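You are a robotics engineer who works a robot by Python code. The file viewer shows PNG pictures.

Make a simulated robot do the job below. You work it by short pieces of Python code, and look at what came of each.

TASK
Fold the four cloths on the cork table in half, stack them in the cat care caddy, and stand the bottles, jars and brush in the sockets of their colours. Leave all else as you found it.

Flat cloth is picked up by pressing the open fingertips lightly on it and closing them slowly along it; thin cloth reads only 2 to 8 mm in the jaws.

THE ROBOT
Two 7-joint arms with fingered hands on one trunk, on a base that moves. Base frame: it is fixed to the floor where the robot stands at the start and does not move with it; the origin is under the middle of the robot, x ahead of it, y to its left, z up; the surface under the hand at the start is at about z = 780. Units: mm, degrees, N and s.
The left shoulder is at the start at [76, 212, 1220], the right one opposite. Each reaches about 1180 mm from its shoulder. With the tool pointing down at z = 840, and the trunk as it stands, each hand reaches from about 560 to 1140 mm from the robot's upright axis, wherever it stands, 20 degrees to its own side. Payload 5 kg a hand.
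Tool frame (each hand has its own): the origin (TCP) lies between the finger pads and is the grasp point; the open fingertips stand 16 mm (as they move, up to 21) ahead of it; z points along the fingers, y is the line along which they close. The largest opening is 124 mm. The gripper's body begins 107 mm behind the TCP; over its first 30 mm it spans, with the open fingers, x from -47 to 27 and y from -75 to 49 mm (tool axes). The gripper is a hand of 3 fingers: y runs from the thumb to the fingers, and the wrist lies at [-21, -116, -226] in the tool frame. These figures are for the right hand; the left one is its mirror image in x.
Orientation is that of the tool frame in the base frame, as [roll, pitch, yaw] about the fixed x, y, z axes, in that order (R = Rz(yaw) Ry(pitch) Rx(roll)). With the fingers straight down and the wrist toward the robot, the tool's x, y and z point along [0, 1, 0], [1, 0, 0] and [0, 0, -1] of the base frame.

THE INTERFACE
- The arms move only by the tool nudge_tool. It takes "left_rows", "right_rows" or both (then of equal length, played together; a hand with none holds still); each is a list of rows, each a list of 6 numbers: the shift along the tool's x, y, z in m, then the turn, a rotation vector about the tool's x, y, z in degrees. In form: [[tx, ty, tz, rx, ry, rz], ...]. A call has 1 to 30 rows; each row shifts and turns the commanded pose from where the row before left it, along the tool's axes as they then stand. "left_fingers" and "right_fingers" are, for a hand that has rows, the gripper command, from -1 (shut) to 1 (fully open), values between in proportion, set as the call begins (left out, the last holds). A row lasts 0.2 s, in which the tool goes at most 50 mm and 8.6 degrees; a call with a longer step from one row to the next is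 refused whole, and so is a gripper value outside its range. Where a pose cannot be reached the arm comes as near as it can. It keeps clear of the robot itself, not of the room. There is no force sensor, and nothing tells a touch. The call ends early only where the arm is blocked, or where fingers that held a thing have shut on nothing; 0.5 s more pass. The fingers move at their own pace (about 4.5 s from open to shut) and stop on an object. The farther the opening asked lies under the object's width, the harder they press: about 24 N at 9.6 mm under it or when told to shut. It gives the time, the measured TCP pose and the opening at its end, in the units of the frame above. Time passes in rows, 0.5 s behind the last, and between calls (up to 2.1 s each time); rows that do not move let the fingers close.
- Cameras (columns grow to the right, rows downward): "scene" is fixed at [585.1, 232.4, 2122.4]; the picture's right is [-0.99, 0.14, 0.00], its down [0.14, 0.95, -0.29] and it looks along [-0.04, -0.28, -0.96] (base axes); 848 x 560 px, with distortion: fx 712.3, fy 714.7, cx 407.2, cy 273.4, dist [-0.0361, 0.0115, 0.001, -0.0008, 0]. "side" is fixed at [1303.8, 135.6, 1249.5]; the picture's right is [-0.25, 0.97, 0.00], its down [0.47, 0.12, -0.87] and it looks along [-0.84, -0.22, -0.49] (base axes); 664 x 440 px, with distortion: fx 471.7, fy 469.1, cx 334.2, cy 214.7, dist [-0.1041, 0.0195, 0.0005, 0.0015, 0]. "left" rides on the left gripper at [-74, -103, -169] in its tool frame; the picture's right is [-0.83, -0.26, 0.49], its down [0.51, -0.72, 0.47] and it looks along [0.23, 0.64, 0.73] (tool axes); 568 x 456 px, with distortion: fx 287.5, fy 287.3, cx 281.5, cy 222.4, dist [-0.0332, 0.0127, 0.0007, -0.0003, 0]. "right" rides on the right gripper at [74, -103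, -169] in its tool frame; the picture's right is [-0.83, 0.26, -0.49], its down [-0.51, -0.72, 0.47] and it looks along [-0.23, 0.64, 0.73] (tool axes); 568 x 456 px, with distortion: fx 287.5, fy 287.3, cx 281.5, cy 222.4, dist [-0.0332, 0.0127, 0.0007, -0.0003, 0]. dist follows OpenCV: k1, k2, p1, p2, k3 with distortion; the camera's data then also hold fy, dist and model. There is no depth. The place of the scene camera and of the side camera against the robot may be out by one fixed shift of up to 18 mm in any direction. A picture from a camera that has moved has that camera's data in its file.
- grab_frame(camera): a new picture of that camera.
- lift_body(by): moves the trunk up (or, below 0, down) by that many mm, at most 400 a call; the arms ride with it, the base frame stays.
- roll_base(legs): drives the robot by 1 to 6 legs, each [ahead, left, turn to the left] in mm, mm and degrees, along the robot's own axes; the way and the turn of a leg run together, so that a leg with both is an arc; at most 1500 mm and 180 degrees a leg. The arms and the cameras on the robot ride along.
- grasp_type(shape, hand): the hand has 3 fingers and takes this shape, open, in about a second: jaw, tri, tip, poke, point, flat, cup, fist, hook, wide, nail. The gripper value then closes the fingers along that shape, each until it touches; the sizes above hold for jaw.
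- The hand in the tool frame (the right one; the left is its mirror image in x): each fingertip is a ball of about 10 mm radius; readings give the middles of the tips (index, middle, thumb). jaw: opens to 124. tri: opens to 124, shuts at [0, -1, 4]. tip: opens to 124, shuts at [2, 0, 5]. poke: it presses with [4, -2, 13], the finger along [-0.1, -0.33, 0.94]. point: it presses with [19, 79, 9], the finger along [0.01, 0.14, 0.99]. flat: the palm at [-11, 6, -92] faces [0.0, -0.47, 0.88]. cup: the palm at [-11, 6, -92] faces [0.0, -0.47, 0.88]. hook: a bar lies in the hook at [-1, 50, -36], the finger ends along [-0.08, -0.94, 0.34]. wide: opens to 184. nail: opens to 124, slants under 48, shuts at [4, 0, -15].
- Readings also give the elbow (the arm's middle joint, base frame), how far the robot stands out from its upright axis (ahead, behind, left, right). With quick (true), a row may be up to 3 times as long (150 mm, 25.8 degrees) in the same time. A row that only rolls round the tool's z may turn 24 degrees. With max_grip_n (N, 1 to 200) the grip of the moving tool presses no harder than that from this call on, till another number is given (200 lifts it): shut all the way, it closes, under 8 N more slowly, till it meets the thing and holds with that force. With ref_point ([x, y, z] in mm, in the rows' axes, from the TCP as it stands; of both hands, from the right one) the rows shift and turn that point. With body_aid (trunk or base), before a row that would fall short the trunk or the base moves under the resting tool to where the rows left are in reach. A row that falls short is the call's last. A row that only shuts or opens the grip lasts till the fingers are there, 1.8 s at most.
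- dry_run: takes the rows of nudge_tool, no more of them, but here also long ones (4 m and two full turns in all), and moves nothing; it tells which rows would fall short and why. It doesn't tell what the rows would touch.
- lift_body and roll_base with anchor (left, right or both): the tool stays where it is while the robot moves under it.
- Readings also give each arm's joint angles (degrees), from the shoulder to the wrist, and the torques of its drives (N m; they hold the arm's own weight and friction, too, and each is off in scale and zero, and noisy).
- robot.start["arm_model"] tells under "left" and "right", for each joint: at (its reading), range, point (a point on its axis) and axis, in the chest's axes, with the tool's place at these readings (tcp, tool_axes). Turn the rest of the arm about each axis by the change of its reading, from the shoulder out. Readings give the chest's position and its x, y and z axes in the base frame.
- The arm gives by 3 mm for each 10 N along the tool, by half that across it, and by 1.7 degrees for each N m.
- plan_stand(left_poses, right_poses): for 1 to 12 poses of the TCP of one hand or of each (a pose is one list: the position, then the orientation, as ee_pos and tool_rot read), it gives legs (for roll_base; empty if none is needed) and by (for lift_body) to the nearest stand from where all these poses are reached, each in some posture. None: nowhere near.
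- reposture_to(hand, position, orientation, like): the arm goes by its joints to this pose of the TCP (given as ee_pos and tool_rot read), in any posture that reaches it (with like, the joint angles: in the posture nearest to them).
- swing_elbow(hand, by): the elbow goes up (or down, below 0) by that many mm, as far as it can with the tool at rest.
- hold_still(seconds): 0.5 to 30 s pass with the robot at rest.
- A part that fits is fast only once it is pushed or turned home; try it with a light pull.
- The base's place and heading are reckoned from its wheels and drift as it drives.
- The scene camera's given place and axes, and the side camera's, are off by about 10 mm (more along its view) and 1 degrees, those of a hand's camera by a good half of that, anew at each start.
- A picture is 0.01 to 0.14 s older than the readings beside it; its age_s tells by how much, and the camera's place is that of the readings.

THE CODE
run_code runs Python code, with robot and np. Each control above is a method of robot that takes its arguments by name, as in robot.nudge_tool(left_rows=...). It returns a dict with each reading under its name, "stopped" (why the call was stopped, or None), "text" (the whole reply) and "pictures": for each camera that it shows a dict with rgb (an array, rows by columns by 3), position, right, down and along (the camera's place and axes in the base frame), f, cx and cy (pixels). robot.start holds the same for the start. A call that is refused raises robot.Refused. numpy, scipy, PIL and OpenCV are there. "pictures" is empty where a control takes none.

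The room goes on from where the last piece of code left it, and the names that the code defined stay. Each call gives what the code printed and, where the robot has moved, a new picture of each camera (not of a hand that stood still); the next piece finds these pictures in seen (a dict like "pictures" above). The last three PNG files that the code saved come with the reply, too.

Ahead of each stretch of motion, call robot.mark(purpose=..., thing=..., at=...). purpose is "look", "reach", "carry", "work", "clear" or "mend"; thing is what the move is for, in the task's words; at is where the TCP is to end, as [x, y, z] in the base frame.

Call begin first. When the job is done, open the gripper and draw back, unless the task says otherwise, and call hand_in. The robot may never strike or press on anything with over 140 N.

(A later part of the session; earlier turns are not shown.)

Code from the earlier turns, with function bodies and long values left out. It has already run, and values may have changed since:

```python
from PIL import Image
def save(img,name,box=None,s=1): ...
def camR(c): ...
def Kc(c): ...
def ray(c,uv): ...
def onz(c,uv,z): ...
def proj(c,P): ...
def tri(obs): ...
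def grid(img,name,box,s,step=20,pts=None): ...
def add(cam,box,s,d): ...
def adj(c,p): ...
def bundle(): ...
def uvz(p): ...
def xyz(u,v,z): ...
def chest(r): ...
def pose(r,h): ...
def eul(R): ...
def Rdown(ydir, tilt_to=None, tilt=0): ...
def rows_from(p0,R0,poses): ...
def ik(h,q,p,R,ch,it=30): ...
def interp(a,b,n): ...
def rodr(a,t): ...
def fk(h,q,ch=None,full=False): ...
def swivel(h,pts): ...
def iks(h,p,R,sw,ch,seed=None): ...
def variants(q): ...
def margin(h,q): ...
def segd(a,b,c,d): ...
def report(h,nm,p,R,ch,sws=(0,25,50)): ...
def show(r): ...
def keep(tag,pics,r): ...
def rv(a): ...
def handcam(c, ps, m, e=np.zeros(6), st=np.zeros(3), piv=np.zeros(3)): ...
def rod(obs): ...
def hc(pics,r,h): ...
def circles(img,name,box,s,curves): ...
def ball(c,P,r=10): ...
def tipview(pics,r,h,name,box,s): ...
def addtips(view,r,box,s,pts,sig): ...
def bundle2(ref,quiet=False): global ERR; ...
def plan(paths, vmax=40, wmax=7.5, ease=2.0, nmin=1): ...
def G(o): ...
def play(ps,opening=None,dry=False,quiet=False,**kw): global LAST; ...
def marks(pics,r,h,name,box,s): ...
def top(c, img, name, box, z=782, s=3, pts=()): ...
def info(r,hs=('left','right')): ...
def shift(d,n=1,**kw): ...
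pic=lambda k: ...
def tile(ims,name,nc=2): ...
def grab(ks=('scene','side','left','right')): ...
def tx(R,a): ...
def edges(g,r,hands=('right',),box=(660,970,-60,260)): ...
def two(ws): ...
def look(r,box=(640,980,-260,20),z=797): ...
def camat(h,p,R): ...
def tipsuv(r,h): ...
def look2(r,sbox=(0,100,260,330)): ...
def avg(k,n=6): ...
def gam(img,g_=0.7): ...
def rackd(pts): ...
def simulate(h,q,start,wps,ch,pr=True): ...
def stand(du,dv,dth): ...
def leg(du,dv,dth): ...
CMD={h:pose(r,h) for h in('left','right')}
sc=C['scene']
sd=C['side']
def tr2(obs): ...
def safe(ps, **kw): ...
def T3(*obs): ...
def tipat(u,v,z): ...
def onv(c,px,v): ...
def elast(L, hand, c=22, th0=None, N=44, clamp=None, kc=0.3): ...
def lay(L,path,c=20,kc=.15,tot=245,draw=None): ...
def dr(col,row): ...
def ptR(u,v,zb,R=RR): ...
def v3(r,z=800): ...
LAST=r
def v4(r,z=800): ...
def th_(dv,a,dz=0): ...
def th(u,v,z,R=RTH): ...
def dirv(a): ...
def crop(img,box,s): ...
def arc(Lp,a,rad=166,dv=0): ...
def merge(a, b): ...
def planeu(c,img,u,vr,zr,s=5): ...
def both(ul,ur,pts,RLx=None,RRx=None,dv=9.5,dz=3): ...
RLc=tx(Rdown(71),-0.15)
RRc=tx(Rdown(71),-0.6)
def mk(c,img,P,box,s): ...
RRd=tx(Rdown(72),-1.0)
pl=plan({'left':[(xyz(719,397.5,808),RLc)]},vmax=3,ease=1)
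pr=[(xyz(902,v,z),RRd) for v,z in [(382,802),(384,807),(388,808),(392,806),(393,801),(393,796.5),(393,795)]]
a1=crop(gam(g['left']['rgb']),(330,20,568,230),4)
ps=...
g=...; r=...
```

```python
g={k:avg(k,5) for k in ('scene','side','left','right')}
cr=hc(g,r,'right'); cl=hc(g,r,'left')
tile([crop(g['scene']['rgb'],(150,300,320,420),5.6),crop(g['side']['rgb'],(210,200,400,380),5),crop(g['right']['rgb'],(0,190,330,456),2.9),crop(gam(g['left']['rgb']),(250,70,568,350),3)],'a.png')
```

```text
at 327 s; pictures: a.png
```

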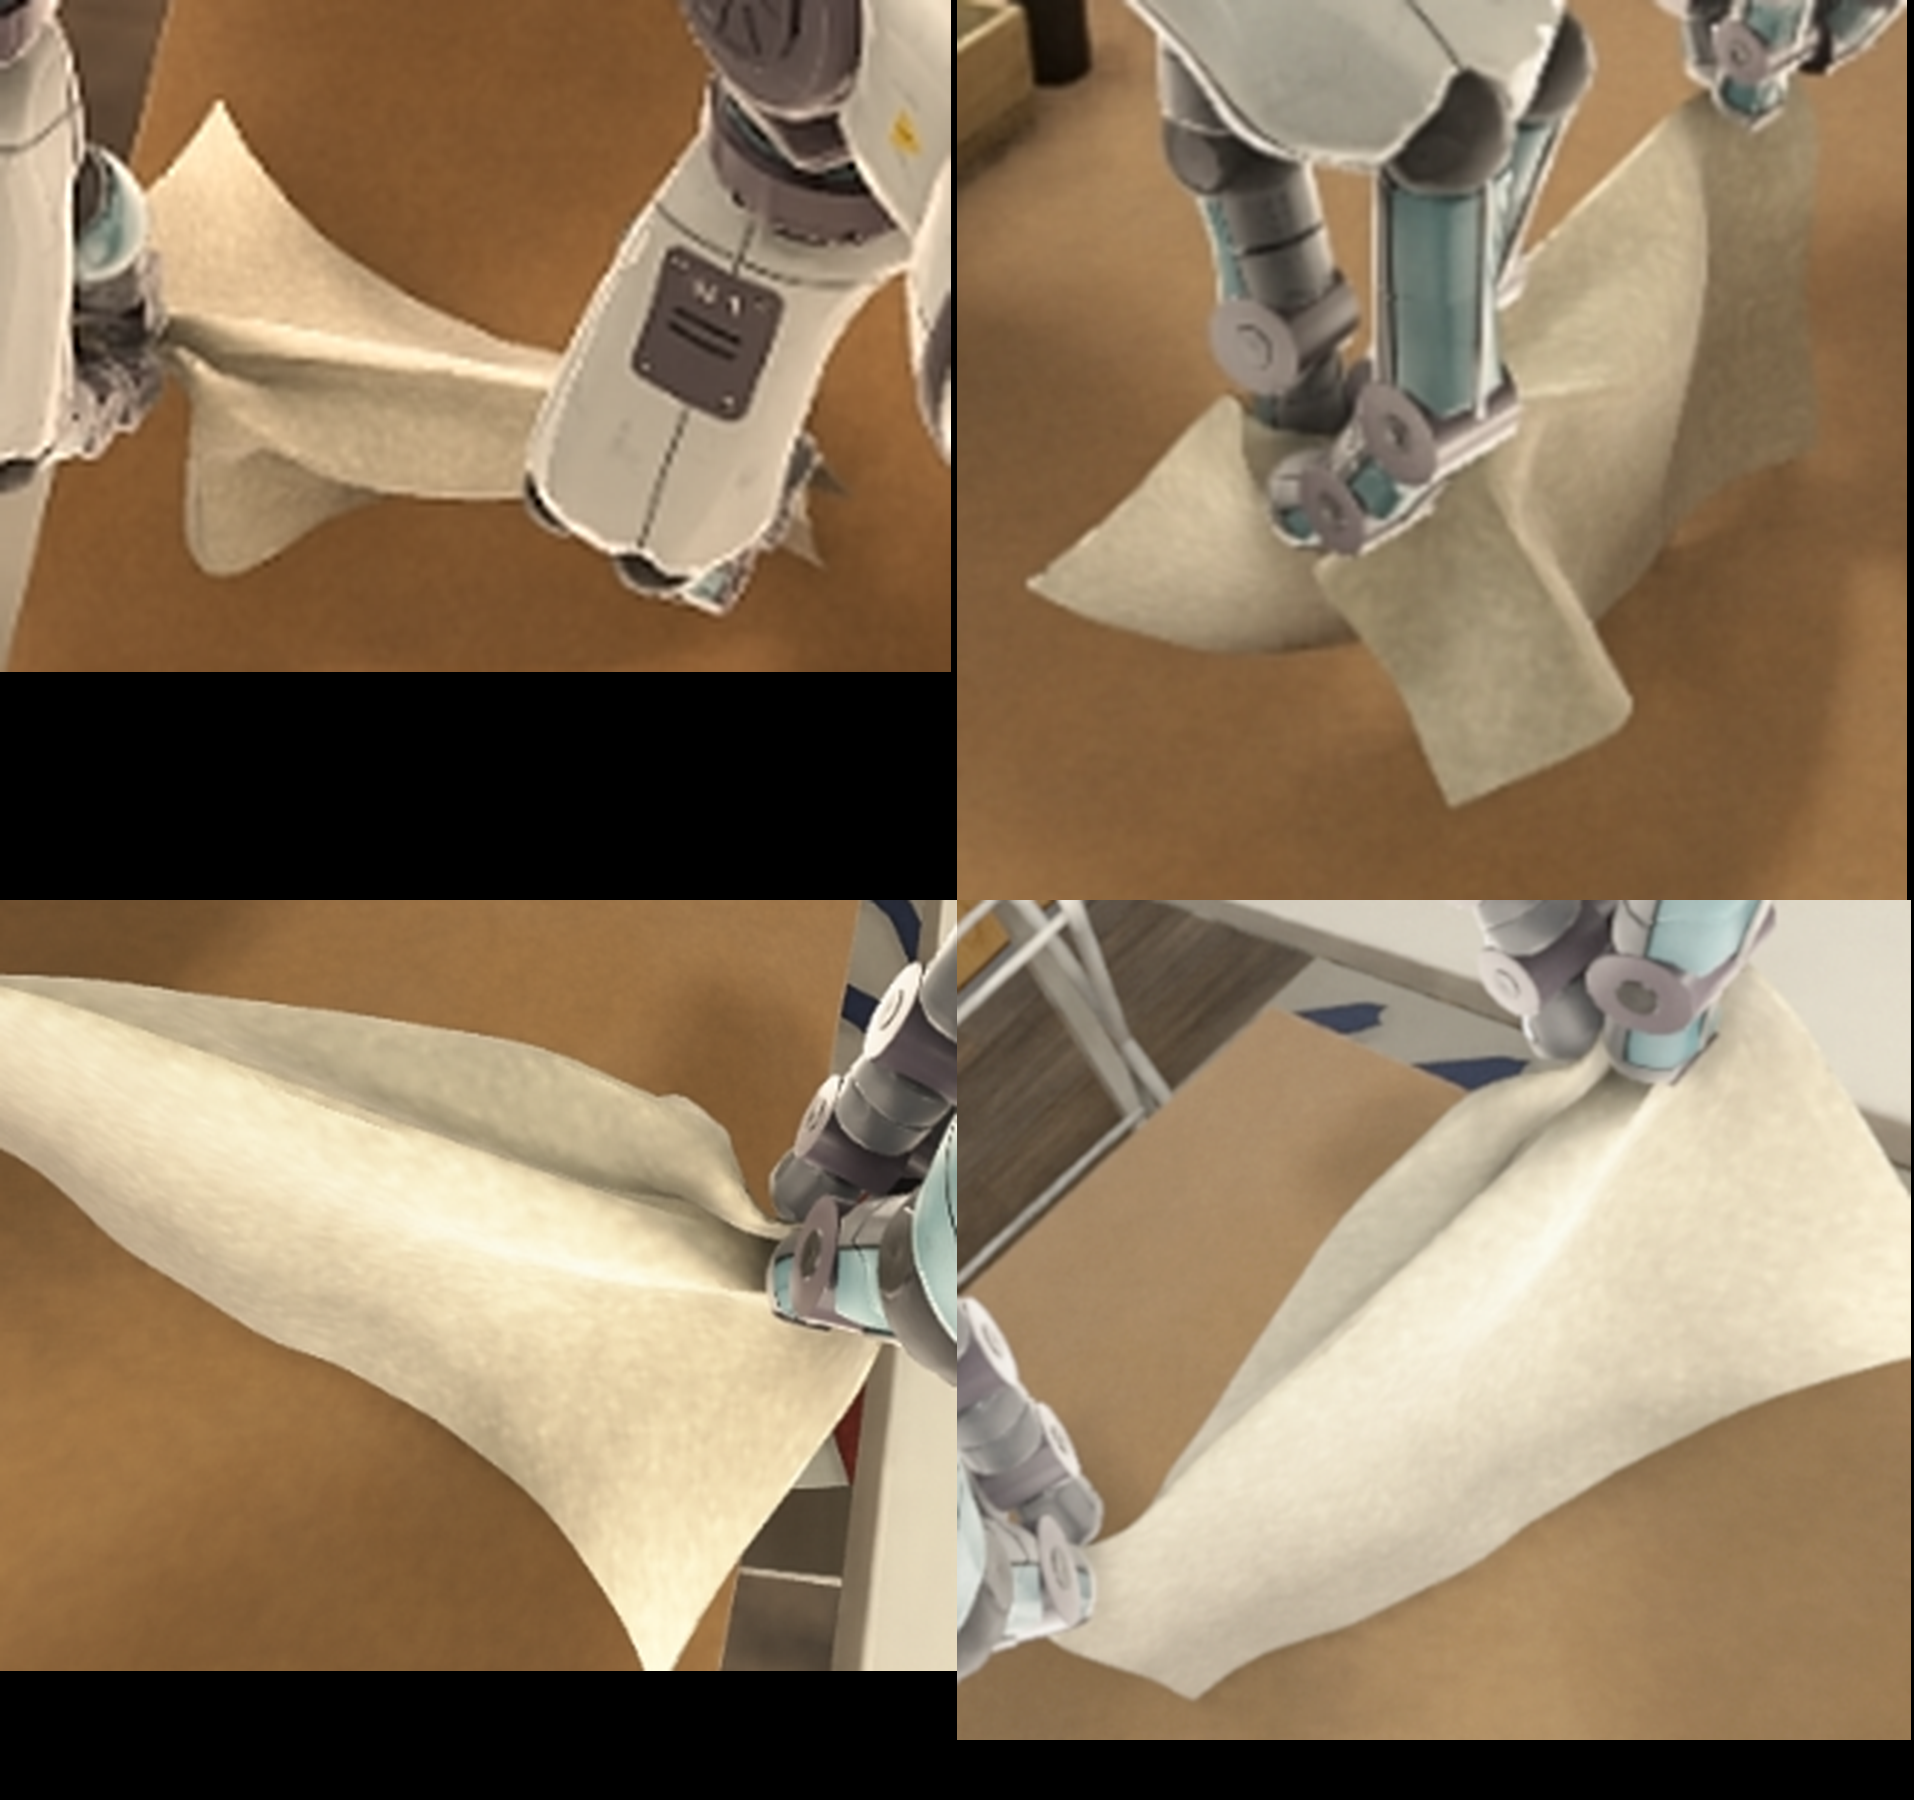

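```python
S=lambda x,y:(150+x/5.6-.5,300+y/5.6-.5); D_=lambda x,y:(210+(x-957)/5-.5,200+y/5-.5); Lc=lambda x,y:(250+(x-957)/3-.5,70+(y-900)/3-.5)
print('far front',T3((sc,S(220,100)),(sd,D_(1028,582))))
print('far rear', [T3((sc,S(*p)),(sd,D_(1452,805))) for p in [(190,520),(195,400),(190,470)]], T3((sc,S(215,572)),(sd,D_(1632,708))))
print('near front',T3((sc,S(850,492)),(cl,Lc(1193,1698))),T3((sc,S(822,566)),(cl,Lc(1193,1698))))
print('near rear',T3((sc,S(822,566)),(sd,D_(1812,455))),T3((sc,S(850,492)),(sd,D_(1812,455))))
print('far edge top',uvz(np.ravel(onz(sd,np.array(D_(1230,398)),935))).round(0))
```

```text
far front (array([915.7, 184.8, 861.5]), [1.0, 1.0])
far rear [(array([902.6, 306.2, 840. ]), [8.4, 8.4]), (array([903.5, 285.6, 835.6]), [9.6, 9.6]), (array([903.4, 297.8, 838.5]), [0.9, 0.9])] (array([879.5, 329.7, 865.5]), [0.1, 0.1])
near front (array([702.5, 268.1, 805.9]), [0.5, 0.5]) (array([703.8, 284.8, 776.5]), [8.5, 8.5])
near rear (array([706.9, 291.6, 801.8]), [0.5, 0.5]) (array([700.3, 276.7, 794.6]), [10.5, 10.5])
far edge top [906. 245. 935.]
at 327 s; pictures: none, as the robot has not moved
```

```python
g=grab()
print(g.keys())
print({h:uvz(CMD[h][0]) for h in CMD})
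save(g['scene']['rgb'],'a.png',None,2)
save(g['side']['rgb'],'b.png',None,2)
```

```text
dict_keys(['scene', 'side', 'left', 'right'])
{'left': array([719., 270., 935.]), 'right': array([902., 283., 938.])}
at 327 s; pictures: a.png, b.png
```

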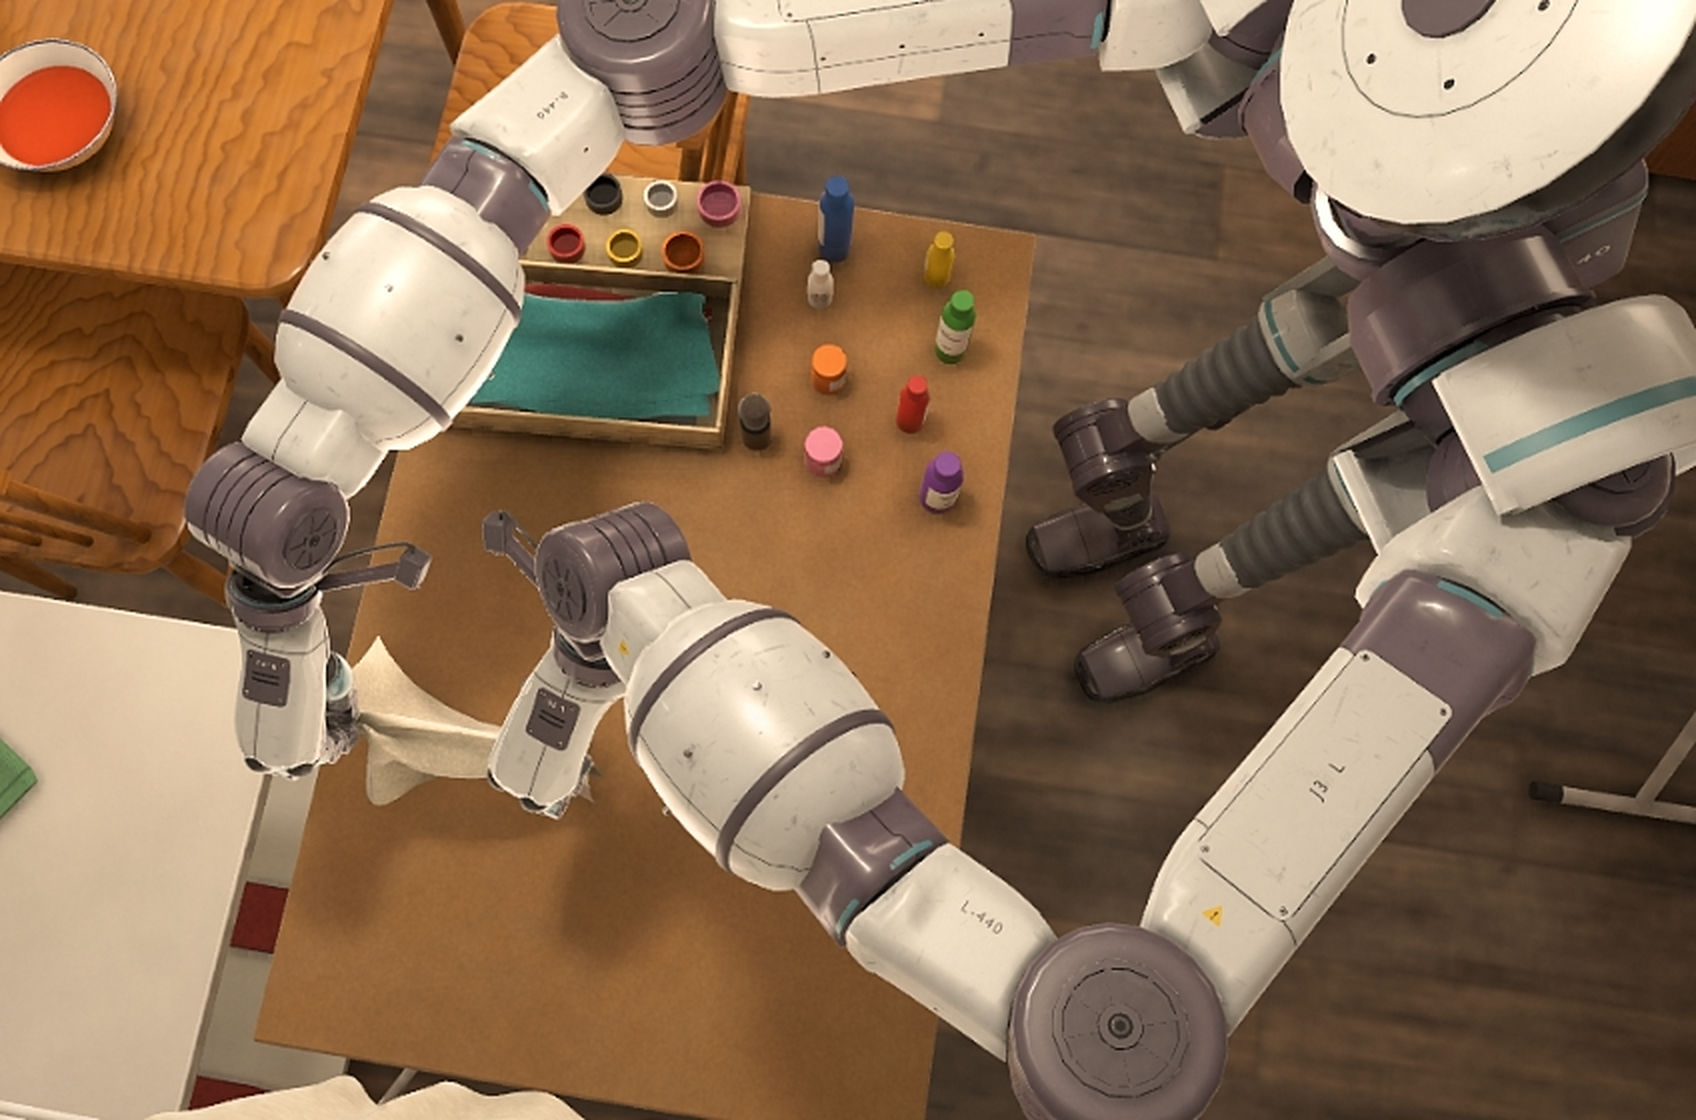

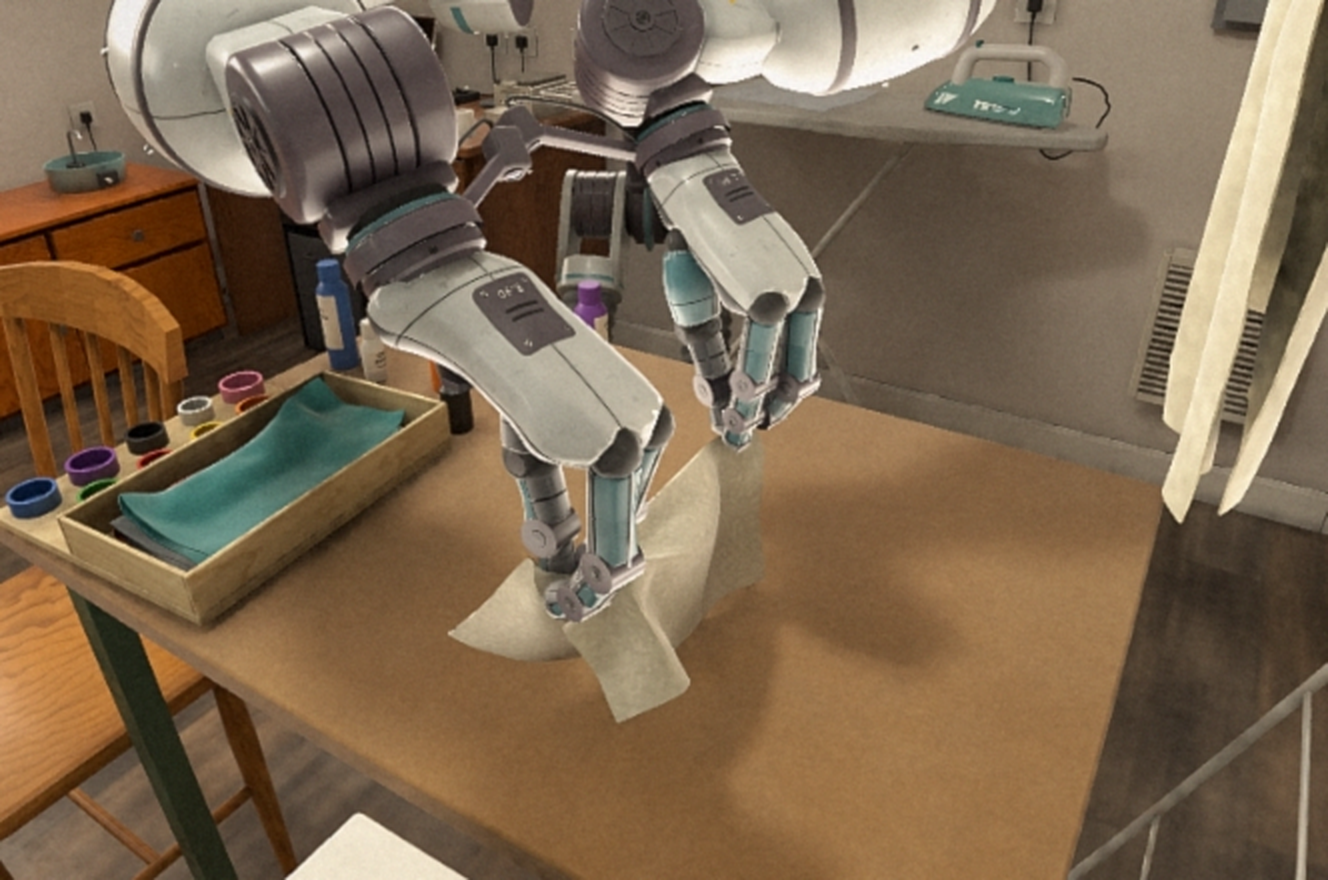

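```python
tile([Image.fromarray(gam(g['left']['rgb'])).resize((994,798),Image.LANCZOS),Image.fromarray(g['right']['rgb']).resize((994,798),Image.LANCZOS)],'a.png')
info(LAST)
```

```text
left cmd z 935.0 dev [0.1 0.3 2. ] rot [-0.1  0.2  0.1] op 0.0 [[-7.6, 6.4, 5.9], [15.0, -2.0, 2.9], [1.2, -8.5, 3.9]] [27.14, -5.65, 21.31, -3.85, -1.14, -0.49, 0.72]
  right cmd z 938.0 dev [ 0.3 -0.   2.1] rot [0.1 0.3 0.2] op 0.0 [[7.6, 2.6, 5.6], [-17.0, 0.7, 5.0], [-1.6, -14.6, 6.1]] [48.13, 0.67, 14.42, 3.18, 0.29, 1.18, 0.19]
at 327 s; pictures: a.png
```

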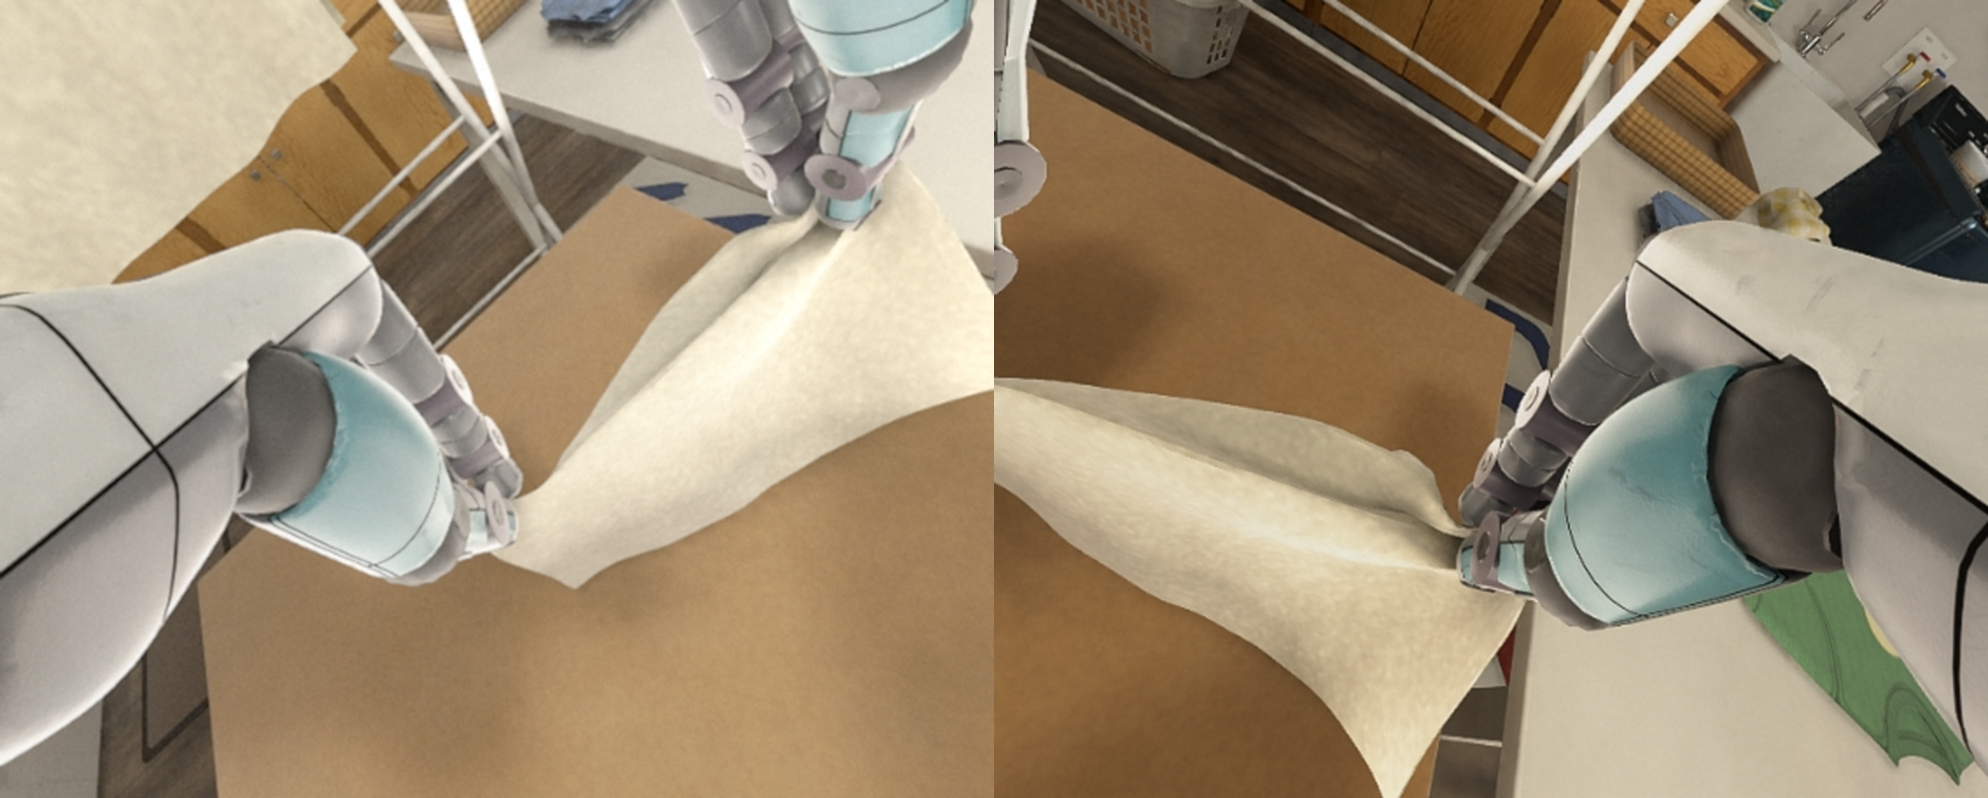

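```python
ch=chest(LAST)
for tl in (0,15,25):
    print('tilt',tl)
    L=[('a',(xyz(716,235,885),tx(Rdown(75),-tl))),('b',(xyz(716,150,850),tx(Rdown(75),-tl))),('c',(xyz(716,40,850),tx(Rdown(72),-tl))),('d',(xyz(716,-60,872),tx(Rdown(68),-tl))),('e',(xyz(716,-165,855),tx(Rdown(62),-tl)))]
    Rr=[('a',(xyz(906,248,888),tx(Rdown(84),-tl))),('b',(xyz(906,163,852),tx(Rdown(86),-tl))),('c',(xyz(906,53,852),tx(Rdown(88),-tl))),('d',(xyz(906,-47,874),tx(Rdown(90),-tl))),('e',(xyz(906,-152,857),tx(Rdown(90),-tl)))]
    simulate('left',np.array(LAST['left_joint angles']),CMD['left'],L,ch)
    simulate('right',np.array(LAST['right_joint angles']),CMD['right'],Rr,ch)
```

```text
tilt 0
left a [ 122.   29. -109.  104.   58.  -93.  124.] err 0.0 elbow [ 344.  402. 1245.] rack 134
left b [ 119.   22. -109.  104.   58.  -96.  132.] err 0.0 elbow [ 392.  361. 1219.] rack 147
left c [ 118.   12. -108.  104.   60. -100.  138.] err 0.1 elbow [ 446.  300. 1211.] rack 190
left d [ 118.    3. -106.  103.   63. -103.  140.] err 0.1 elbow [ 487.  233. 1218.] rack 251
left e [ 116.   -8. -106.   98.   62. -104.  140.] err 0.1 elbow [ 519.  151. 1200.] rack 305
right a [110.  22. -89.  63.  96. -49. -19.] err 0.0 elbow [ 728. -268. 1161.] rack 354
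right b [107.  31. -90.  72.  96. -47. -22.] err 0.1 elbow [ 734. -351. 1144.] rack 393
right c [106.  44. -89.  83.  98. -48. -28.] err 0.1 elbow [ 724. -453. 1146.] rack 480
right d [105.  54. -87.  89. 103. -51. -35.] err 0.1 elbow [ 700. -539. 1160.] rack 588
right e [102.  64. -86.  93. 107. -51. -44.] err 0.1 elbow [ 662. -613. 1162.] rack 687
tilt 15
left a [ 123.   24. -115.  106.   49. -101.  132.] err 0.0 elbow [ 377.  375. 1250.] rack 134
left b [ 119.   16. -115.  104.   50. -105.  139.] err 0.0 elbow [ 426.  326. 1221.] rack 166
left c [ 119.    6. -114.  104.   54. -110.  144.] err 0.1 elbow [ 476.  255. 1214.] rack 224
left d [ 120.   -4. -112.  102.   58. -112.  146.] err 0.1 elbow [ 510.  182. 1227.] rack 289
left e [ 117.  -14. -112.   96.   58. -112.  145.] err 0.0 elbow [ 532.   98. 1206.] rack 348
right a [104.  28. -84.  70.  97. -35. -24.] err 0.0 elbow [ 728. -325. 1121.] rack 359
right b [ 99.  37. -82.  77. 101. -35. -31.] err 0.0 elbow [ 722. -402. 1100.] rack 446
right c [ 96.  48. -79.  85. 107. -38. -40.] err 0.1 elbow [ 703. -498. 1101.] rack 533
right d [ 93.  58. -75.  90. 114. -42. -49.] err 0.1 elbow [ 674. -576. 1116.] rack 642
right e [ 87.  67. -71.  92. 122. -44. -60.] err 0.1 elbow [ 633. -643. 1125.] rack 742
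tilt 25
left a [ 124.   20. -120.  106.   44. -107.  137.] err 0.0 elbow [ 401.  352. 1251.] rack 134
left b [ 120.   11. -120.  104.   47. -111.  143.] err 0.0 elbow [ 450.  295. 1223.] rack 188
left c [ 120.   -0. -120.  102.   53. -114.  148.] err 0.1 elbow [ 497.  214. 1227.] rack 252
left d [ 123.  -10. -119.  100.   60. -115.  150.] err 0.0 elbow [ 524.  133. 1249.] rack 320
left e [ 121.  -21. -119.   94.   59. -115.  149.] err 0.0 elbow [ 539.   49. 1227.] rack 393
right a [ 98.  31. -78.  73. 102. -28. -33.] err 0.0 elbow [ 719. -353. 1084.] rack 362
right b [ 92.  39. -74.  79. 107. -30. -43.] err 0.0 elbow [ 705. -426. 1058.] rack 475
right c [ 86.  49. -68.  85. 115. -34. -52.] err 0.1 elbow [ 681. -517. 1057.] rack 563
right d [ 82.  59. -62.  90. 122. -40. -60.] err 0.1 elbow [ 652. -591. 1075.] rack 671
right e [ 73.  67. -56.  90. 132. -44. -72.] err 0.0 elbow [ 612. -654. 1087.] rack 771
at 327 s; pictures: none, as the robot has not moved
```

```python
robot.mark(purpose='carry',thing='cream cloth',at=xyz(716,58,850).tolist())
L=[(xyz(716,245,905),tx(Rdown(75),-8)),(xyz(715,178,858),tx(Rdown(75),-12)),(xyz(715,58,850),tx(Rdown(72),-12))]
Rr=[(xyz(905,257,908),tx(Rdown(84),-20)),(xyz(906,190,858),tx(Rdown(85),-25)),(xyz(906,70,850),tx(Rdown(86),-25))]
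ps=plan({'left':L,'right':Rr},vmax=22,wmax=6)
if play(ps,dry=True):
    r=safe(ps)
    g=grab()
    tile([Image.fromarray(gam(g['left']['rgb'])).resize((994,798),Image.LANCZOS),Image.fromarray(g['right']['rgb']).resize((994,798),Image.LANCZOS)],'a.png')
    save(g['side']['rgb'],'b.png',(100,150,440,400),4)
    save(g['scene']['rgb'],'c.png',(130,150,400,400),5)
```

```text
dry 15 every row is in reach
t 330.3 stopped None base [30.6, -225.9, 11.5] chest [87.0, -213.5, 1231.9]
  left [714.9  57.6 851.4] dev [-0.1 -0.4  1.4] [-0.2 -0.  -0.3] open 0.0 q [118, 9, -111, 105, 54, -108, 141] elb [ 460.  281. 1207.]
  right [905.3  69.8 851.5] dev [-0.7 -0.2  1.5] [-0.1  0.1  0.3] open 0.0 q [87, 48, -70, 86, 111, -32, -47] elb [ 685. -509. 1056.]
at 330 s; pictures: scene, right, left, side, a.png, b.png, c.png
```

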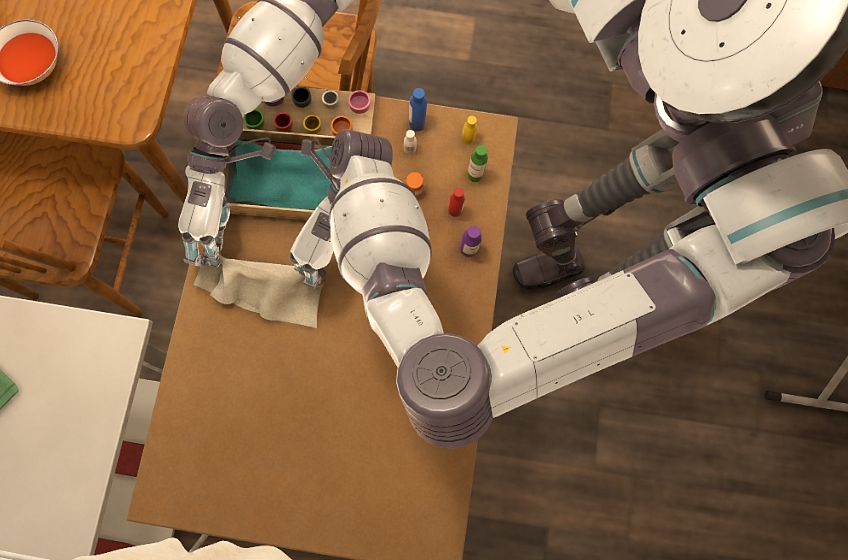

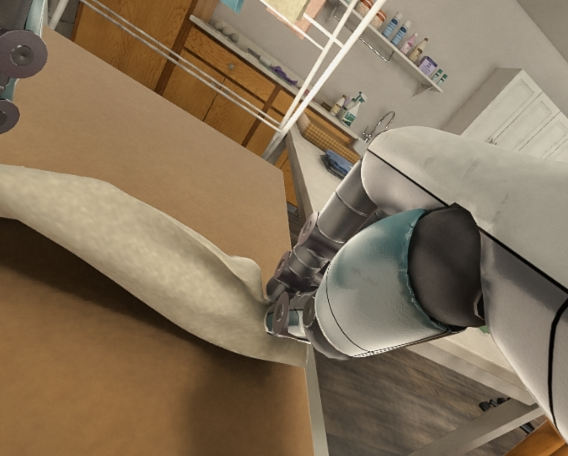

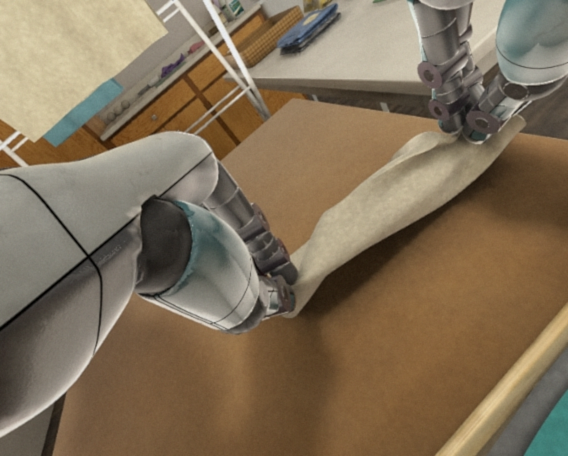

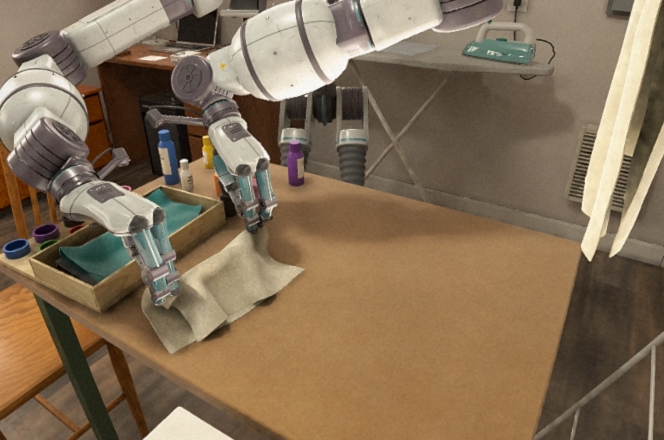

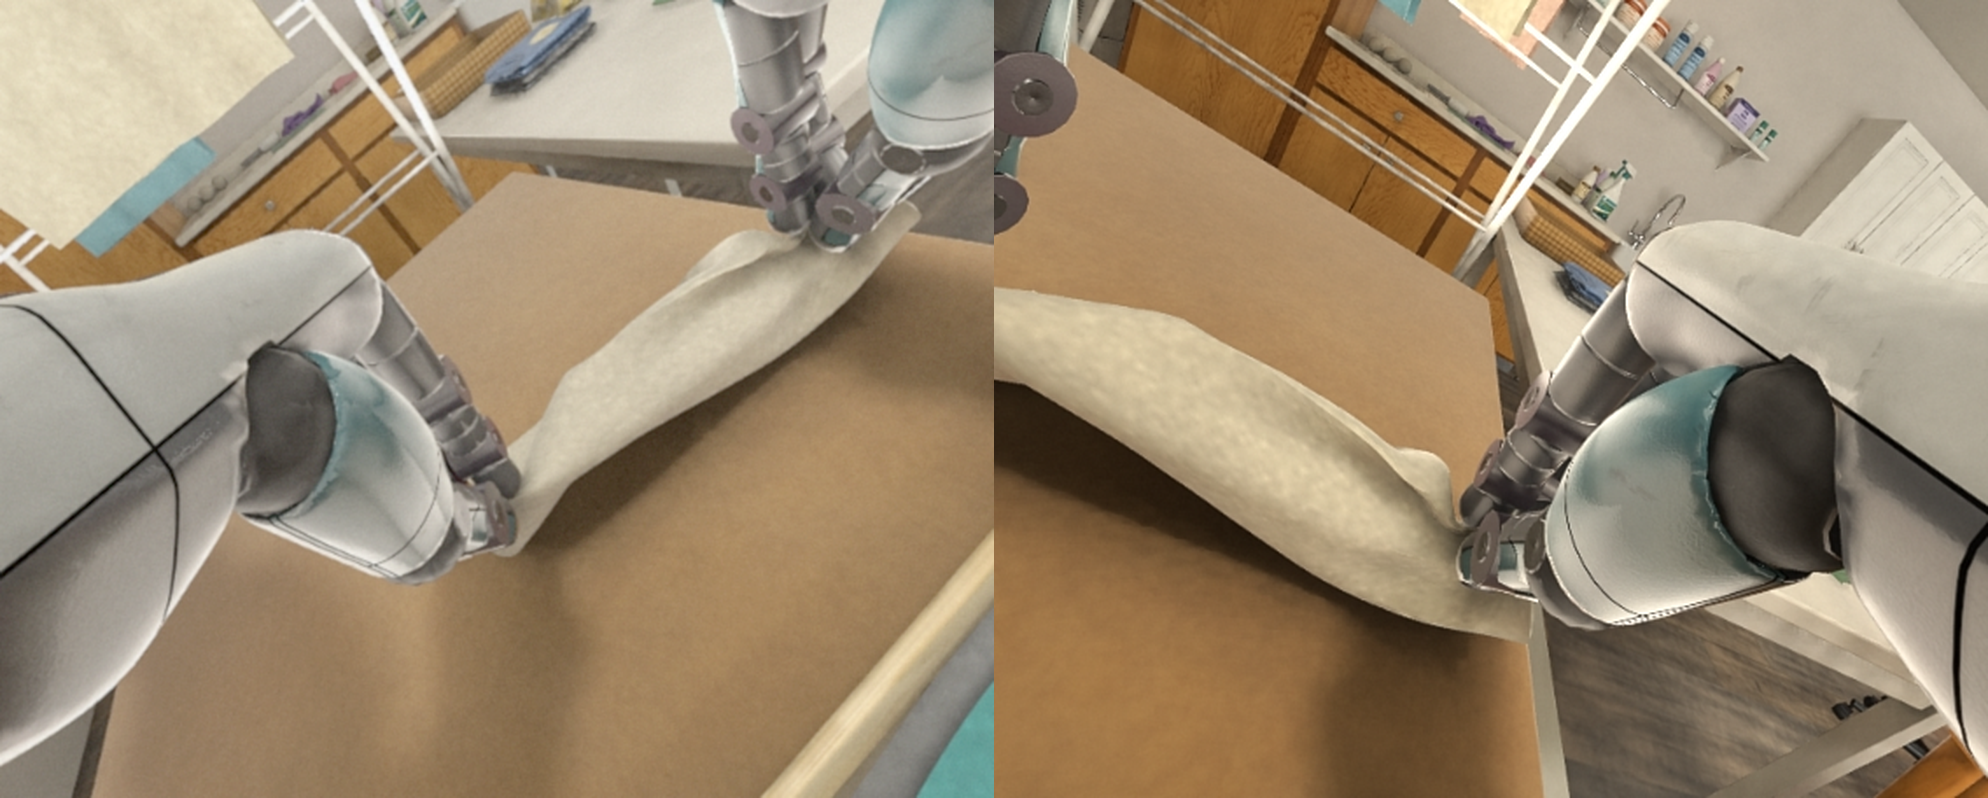

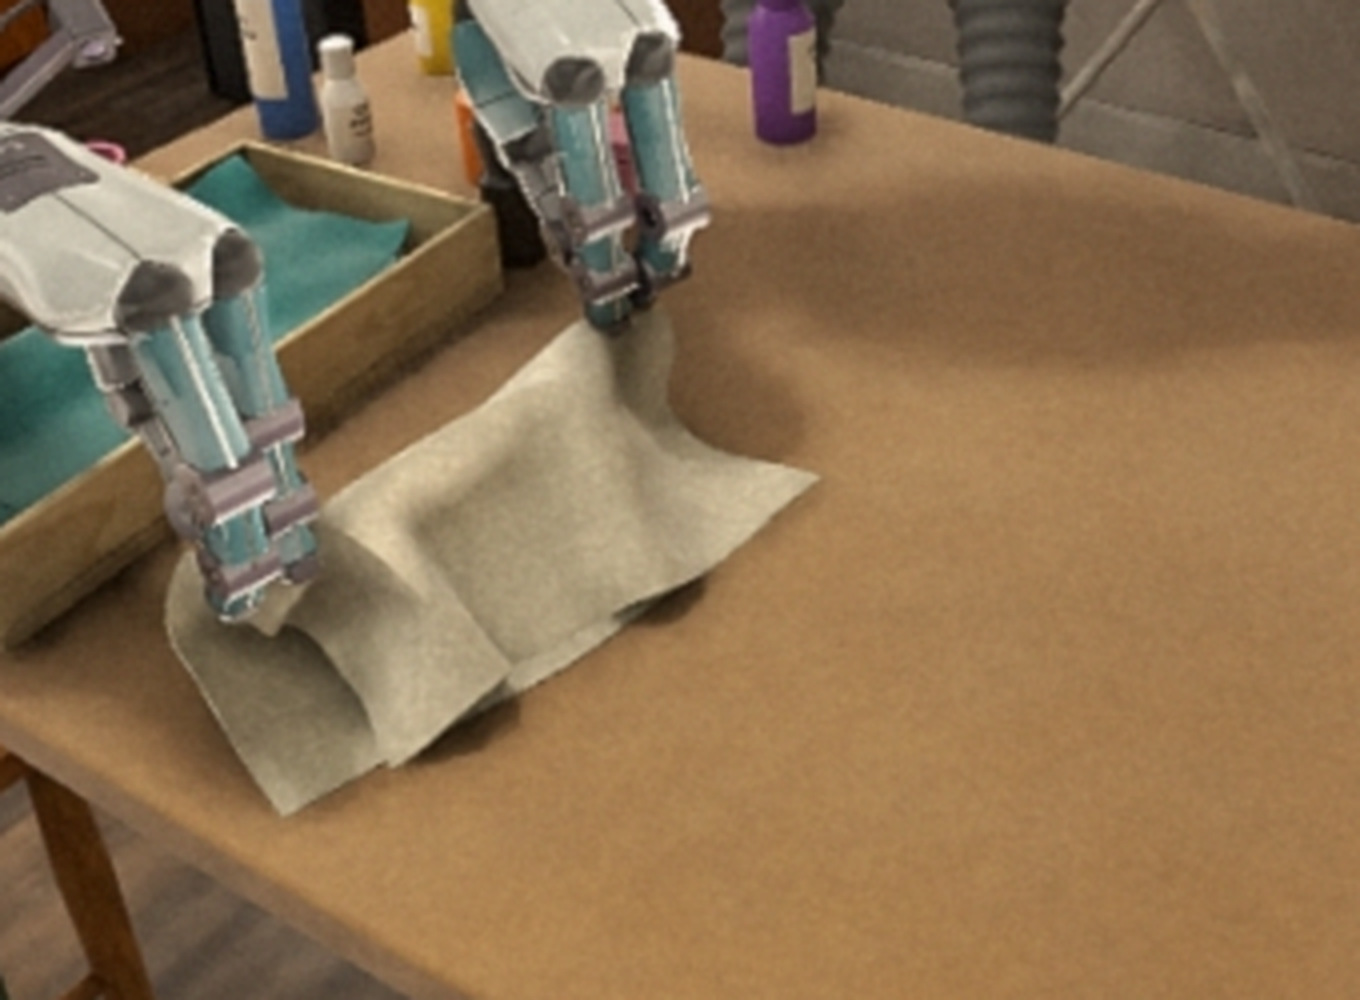

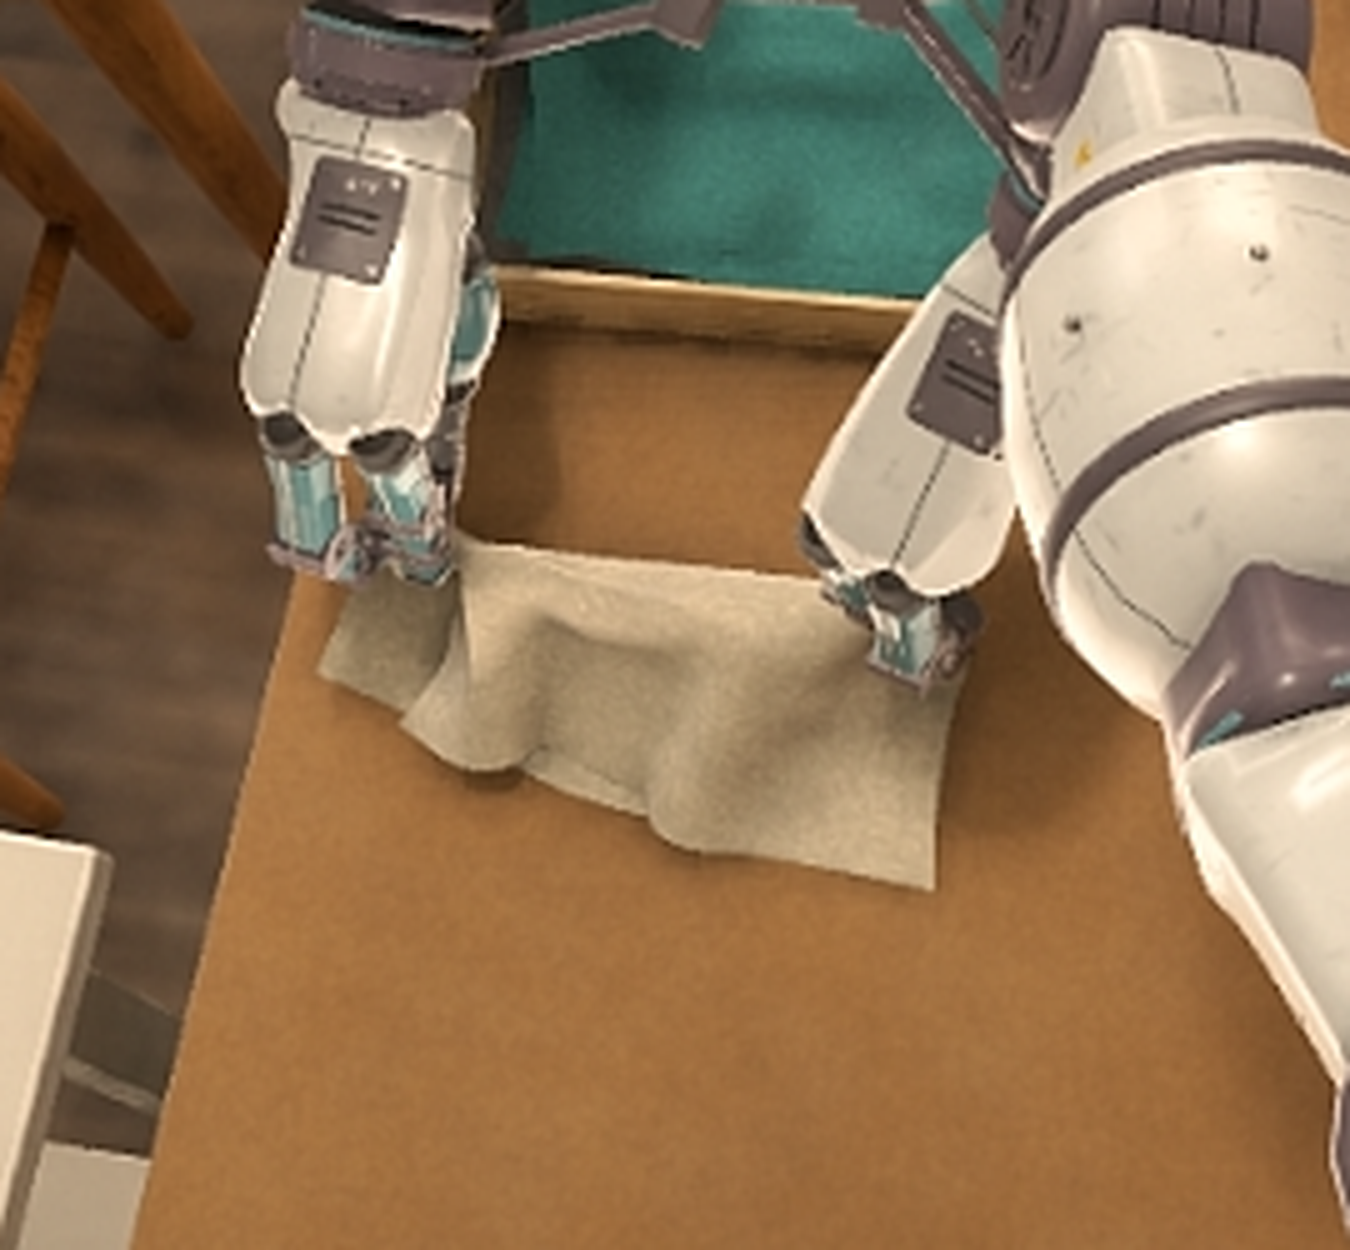

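```python
b_=(660,980,-80,220)
tile([top(sc,g['scene']['rgb'],None,b_,s=3),top(sd,g['side']['rgb'],None,b_,s=3)],'a.png')
def sp(x,y): return (130+(x+.5)/5-.5,150+(y+.5)/5-.5)
def dp(x,y): return (100+(x+.5)/4-.5,150+(y+.5)/4-.5)
print('far bottom',T3((sc,sp(320,672)),(sd,dp(284,815))))
print('far top',T3((sc,sp(402,720)),(sd,dp(388,768))))
print('near',T3((sc,sp(935,890)),(sd,dp(820,477))))
print('wave1',T3((sc,sp(490,770)),(sd,dp(510,668))))
print('wave2',T3((sc,sp(690,850)),(sd,dp(690,580))))
```

```text
far bottom (array([948.3, 106.4, 782.7]), [0.8, 0.8])
far top (array([913.3, 119.3, 781.8]), [0.9, 0.9])
near (array([699.8, 150.8, 783.2]), [0.7, 0.7])
wave1 (array([869.5, 137.7, 802.8]), [0.2, 0.2])
wave2 (array([790.9, 153.9, 794.2]), [0.2, 0.2])
at 330 s; pictures: a.png
```

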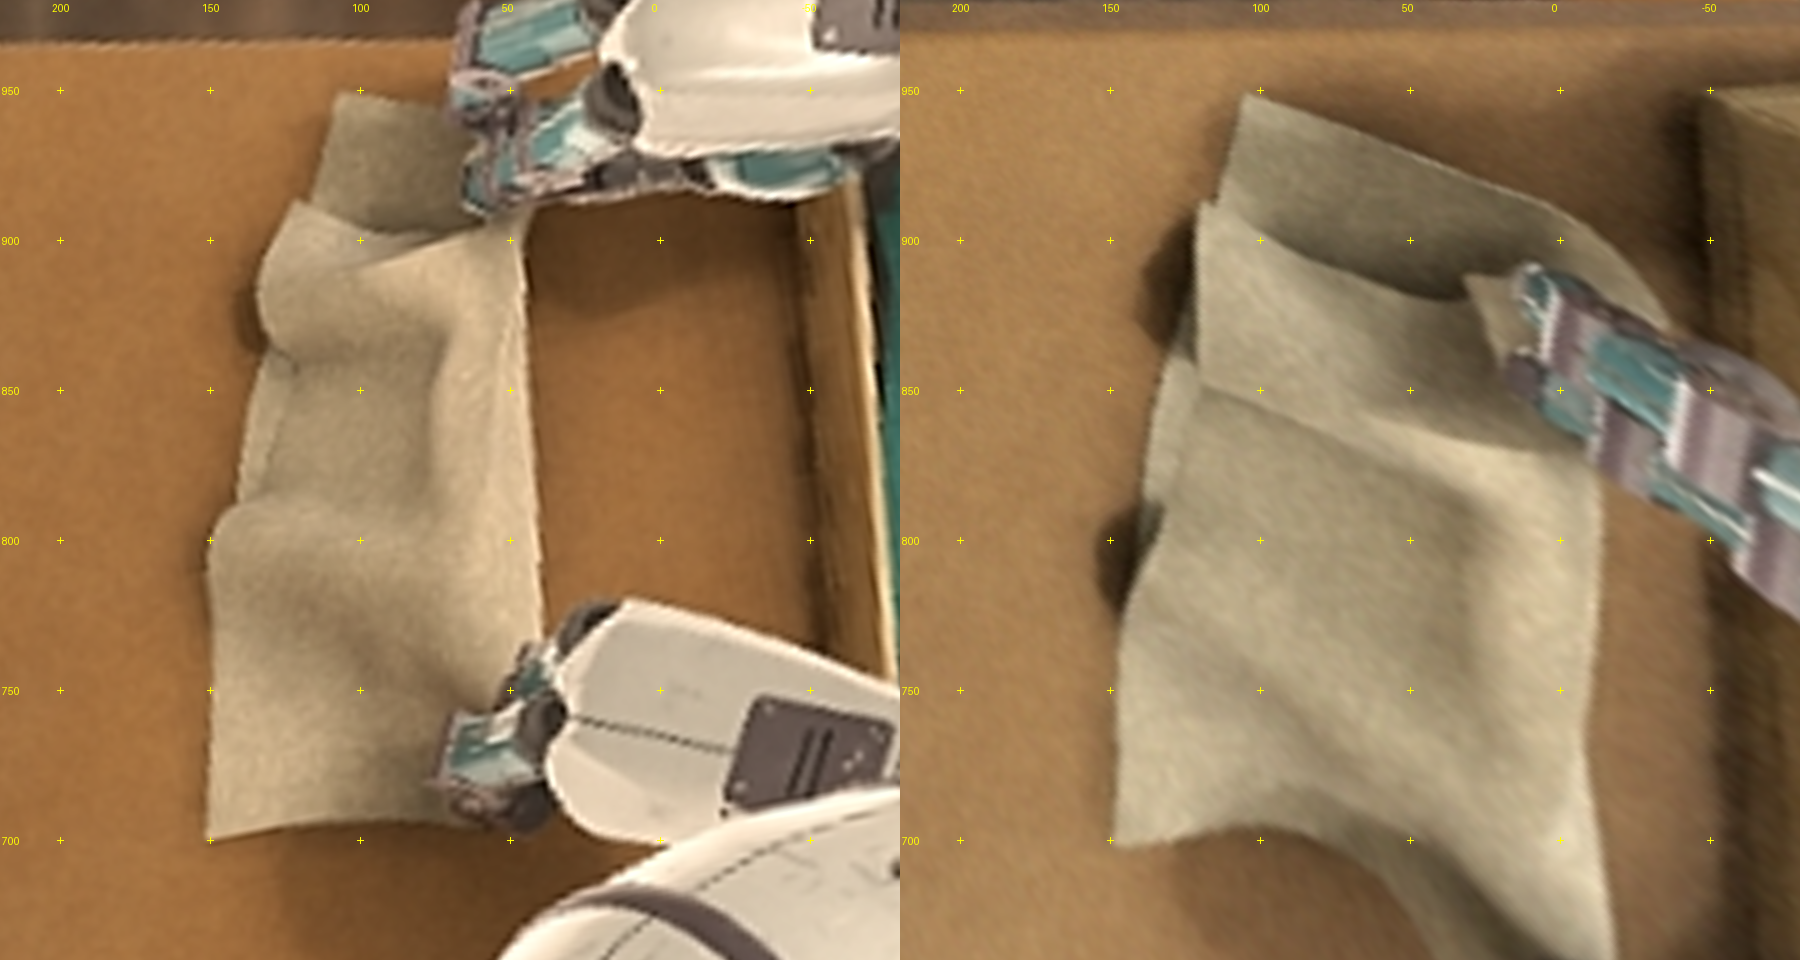

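```python
ch=chest(LAST)
L=[(xyz(711,5,868),tx(Rdown(73),-8)),(xyz(708,-75,874),tx(Rdown(72),-3)),(xyz(711,-145,862),tx(Rdown(70),0)),(xyz(713,-182,853),tx(Rdown(68),0))]
Rr=[(xyz(900,32,870),tx(Rdown(87),-25)),(xyz(894,-30,876),tx(Rdown(89),-24)),(xyz(896,-95,864),tx(Rdown(90),-22)),(xyz(898,-132,855),tx(Rdown(90),-21))]
simulate('left',np.array(LAST['left_joint angles']),CMD['left'],list(zip('abcd',L)),ch)
simulate('right',np.array(LAST['right_joint angles']),CMD['right'],list(zip('abcd',Rr)),ch)
ps=plan({'left':L,'right':Rr},vmax=20,wmax=6)
print(play(ps,dry=True))
for i in range(0,len(ps['left']),2):
    a=ps['left'][i];b=ps['right'][i]
    ca=a[0]+a[1]@np.array([-74,-103,-169]); cb=b[0]+b[1]@np.array([74,-103,-169]); print(uvz(ca).round(),uvz(cb).round(),np.linalg.norm(ca-cb).round())
```

```text
left a [ 118.    6. -108.  104.   59. -110.  143.] err 0.0 elbow [ 475.  257. 1209.] rack 267
left b [ 117.    0. -104.  102.   63. -110.  145.] err 0.0 elbow [ 497.  213. 1198.] rack 286
left c [ 114.   -6. -103.   98.   63. -109.  145.] err 0.0 elbow [ 514.  165. 1178.] rack 319
left d [ 113.  -10. -103.   95.   62. -109.  144.] err 0.0 elbow [ 523.  133. 1170.] rack 360
right a [ 87.  53. -68.  90. 113. -34. -49.] err 0.0 elbow [ 676. -542. 1067.] rack 649
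right b [ 84.  58. -65.  92. 118. -38. -54.] err 0.0 elbow [ 656. -587. 1077.] rack 688
right c [ 81.  63. -62.  93. 122. -41. -60.] err 0.0 elbow [ 636. -624. 1086.] rack 747
right d [ 79.  66. -61.  93. 124. -43. -64.] err 0.0 elbow [ 624. -644. 1092.] rack 804
dry 15 every row is in reach
True
[744. -97. 997.] [820. -92. 962.] 84.0
[ 745. -122. 1014.] [ 818. -115.  975.] 83.0
[ 745. -153. 1026.] [ 817. -144.  982.] 85.0
[ 744. -184. 1034.] [ 816. -173.  987.] 87.0
[ 744. -217. 1038.] [ 818. -204.  989.] 90.0
[ 745. -250. 1034.] [ 821. -237.  985.] 91.0
[ 744. -286. 1027.] [ 823. -271.  979.] 93.0
[ 743. -305. 1022.] [ 824. -289.  976.] 95.0
at 330 s; pictures: scene, side
```

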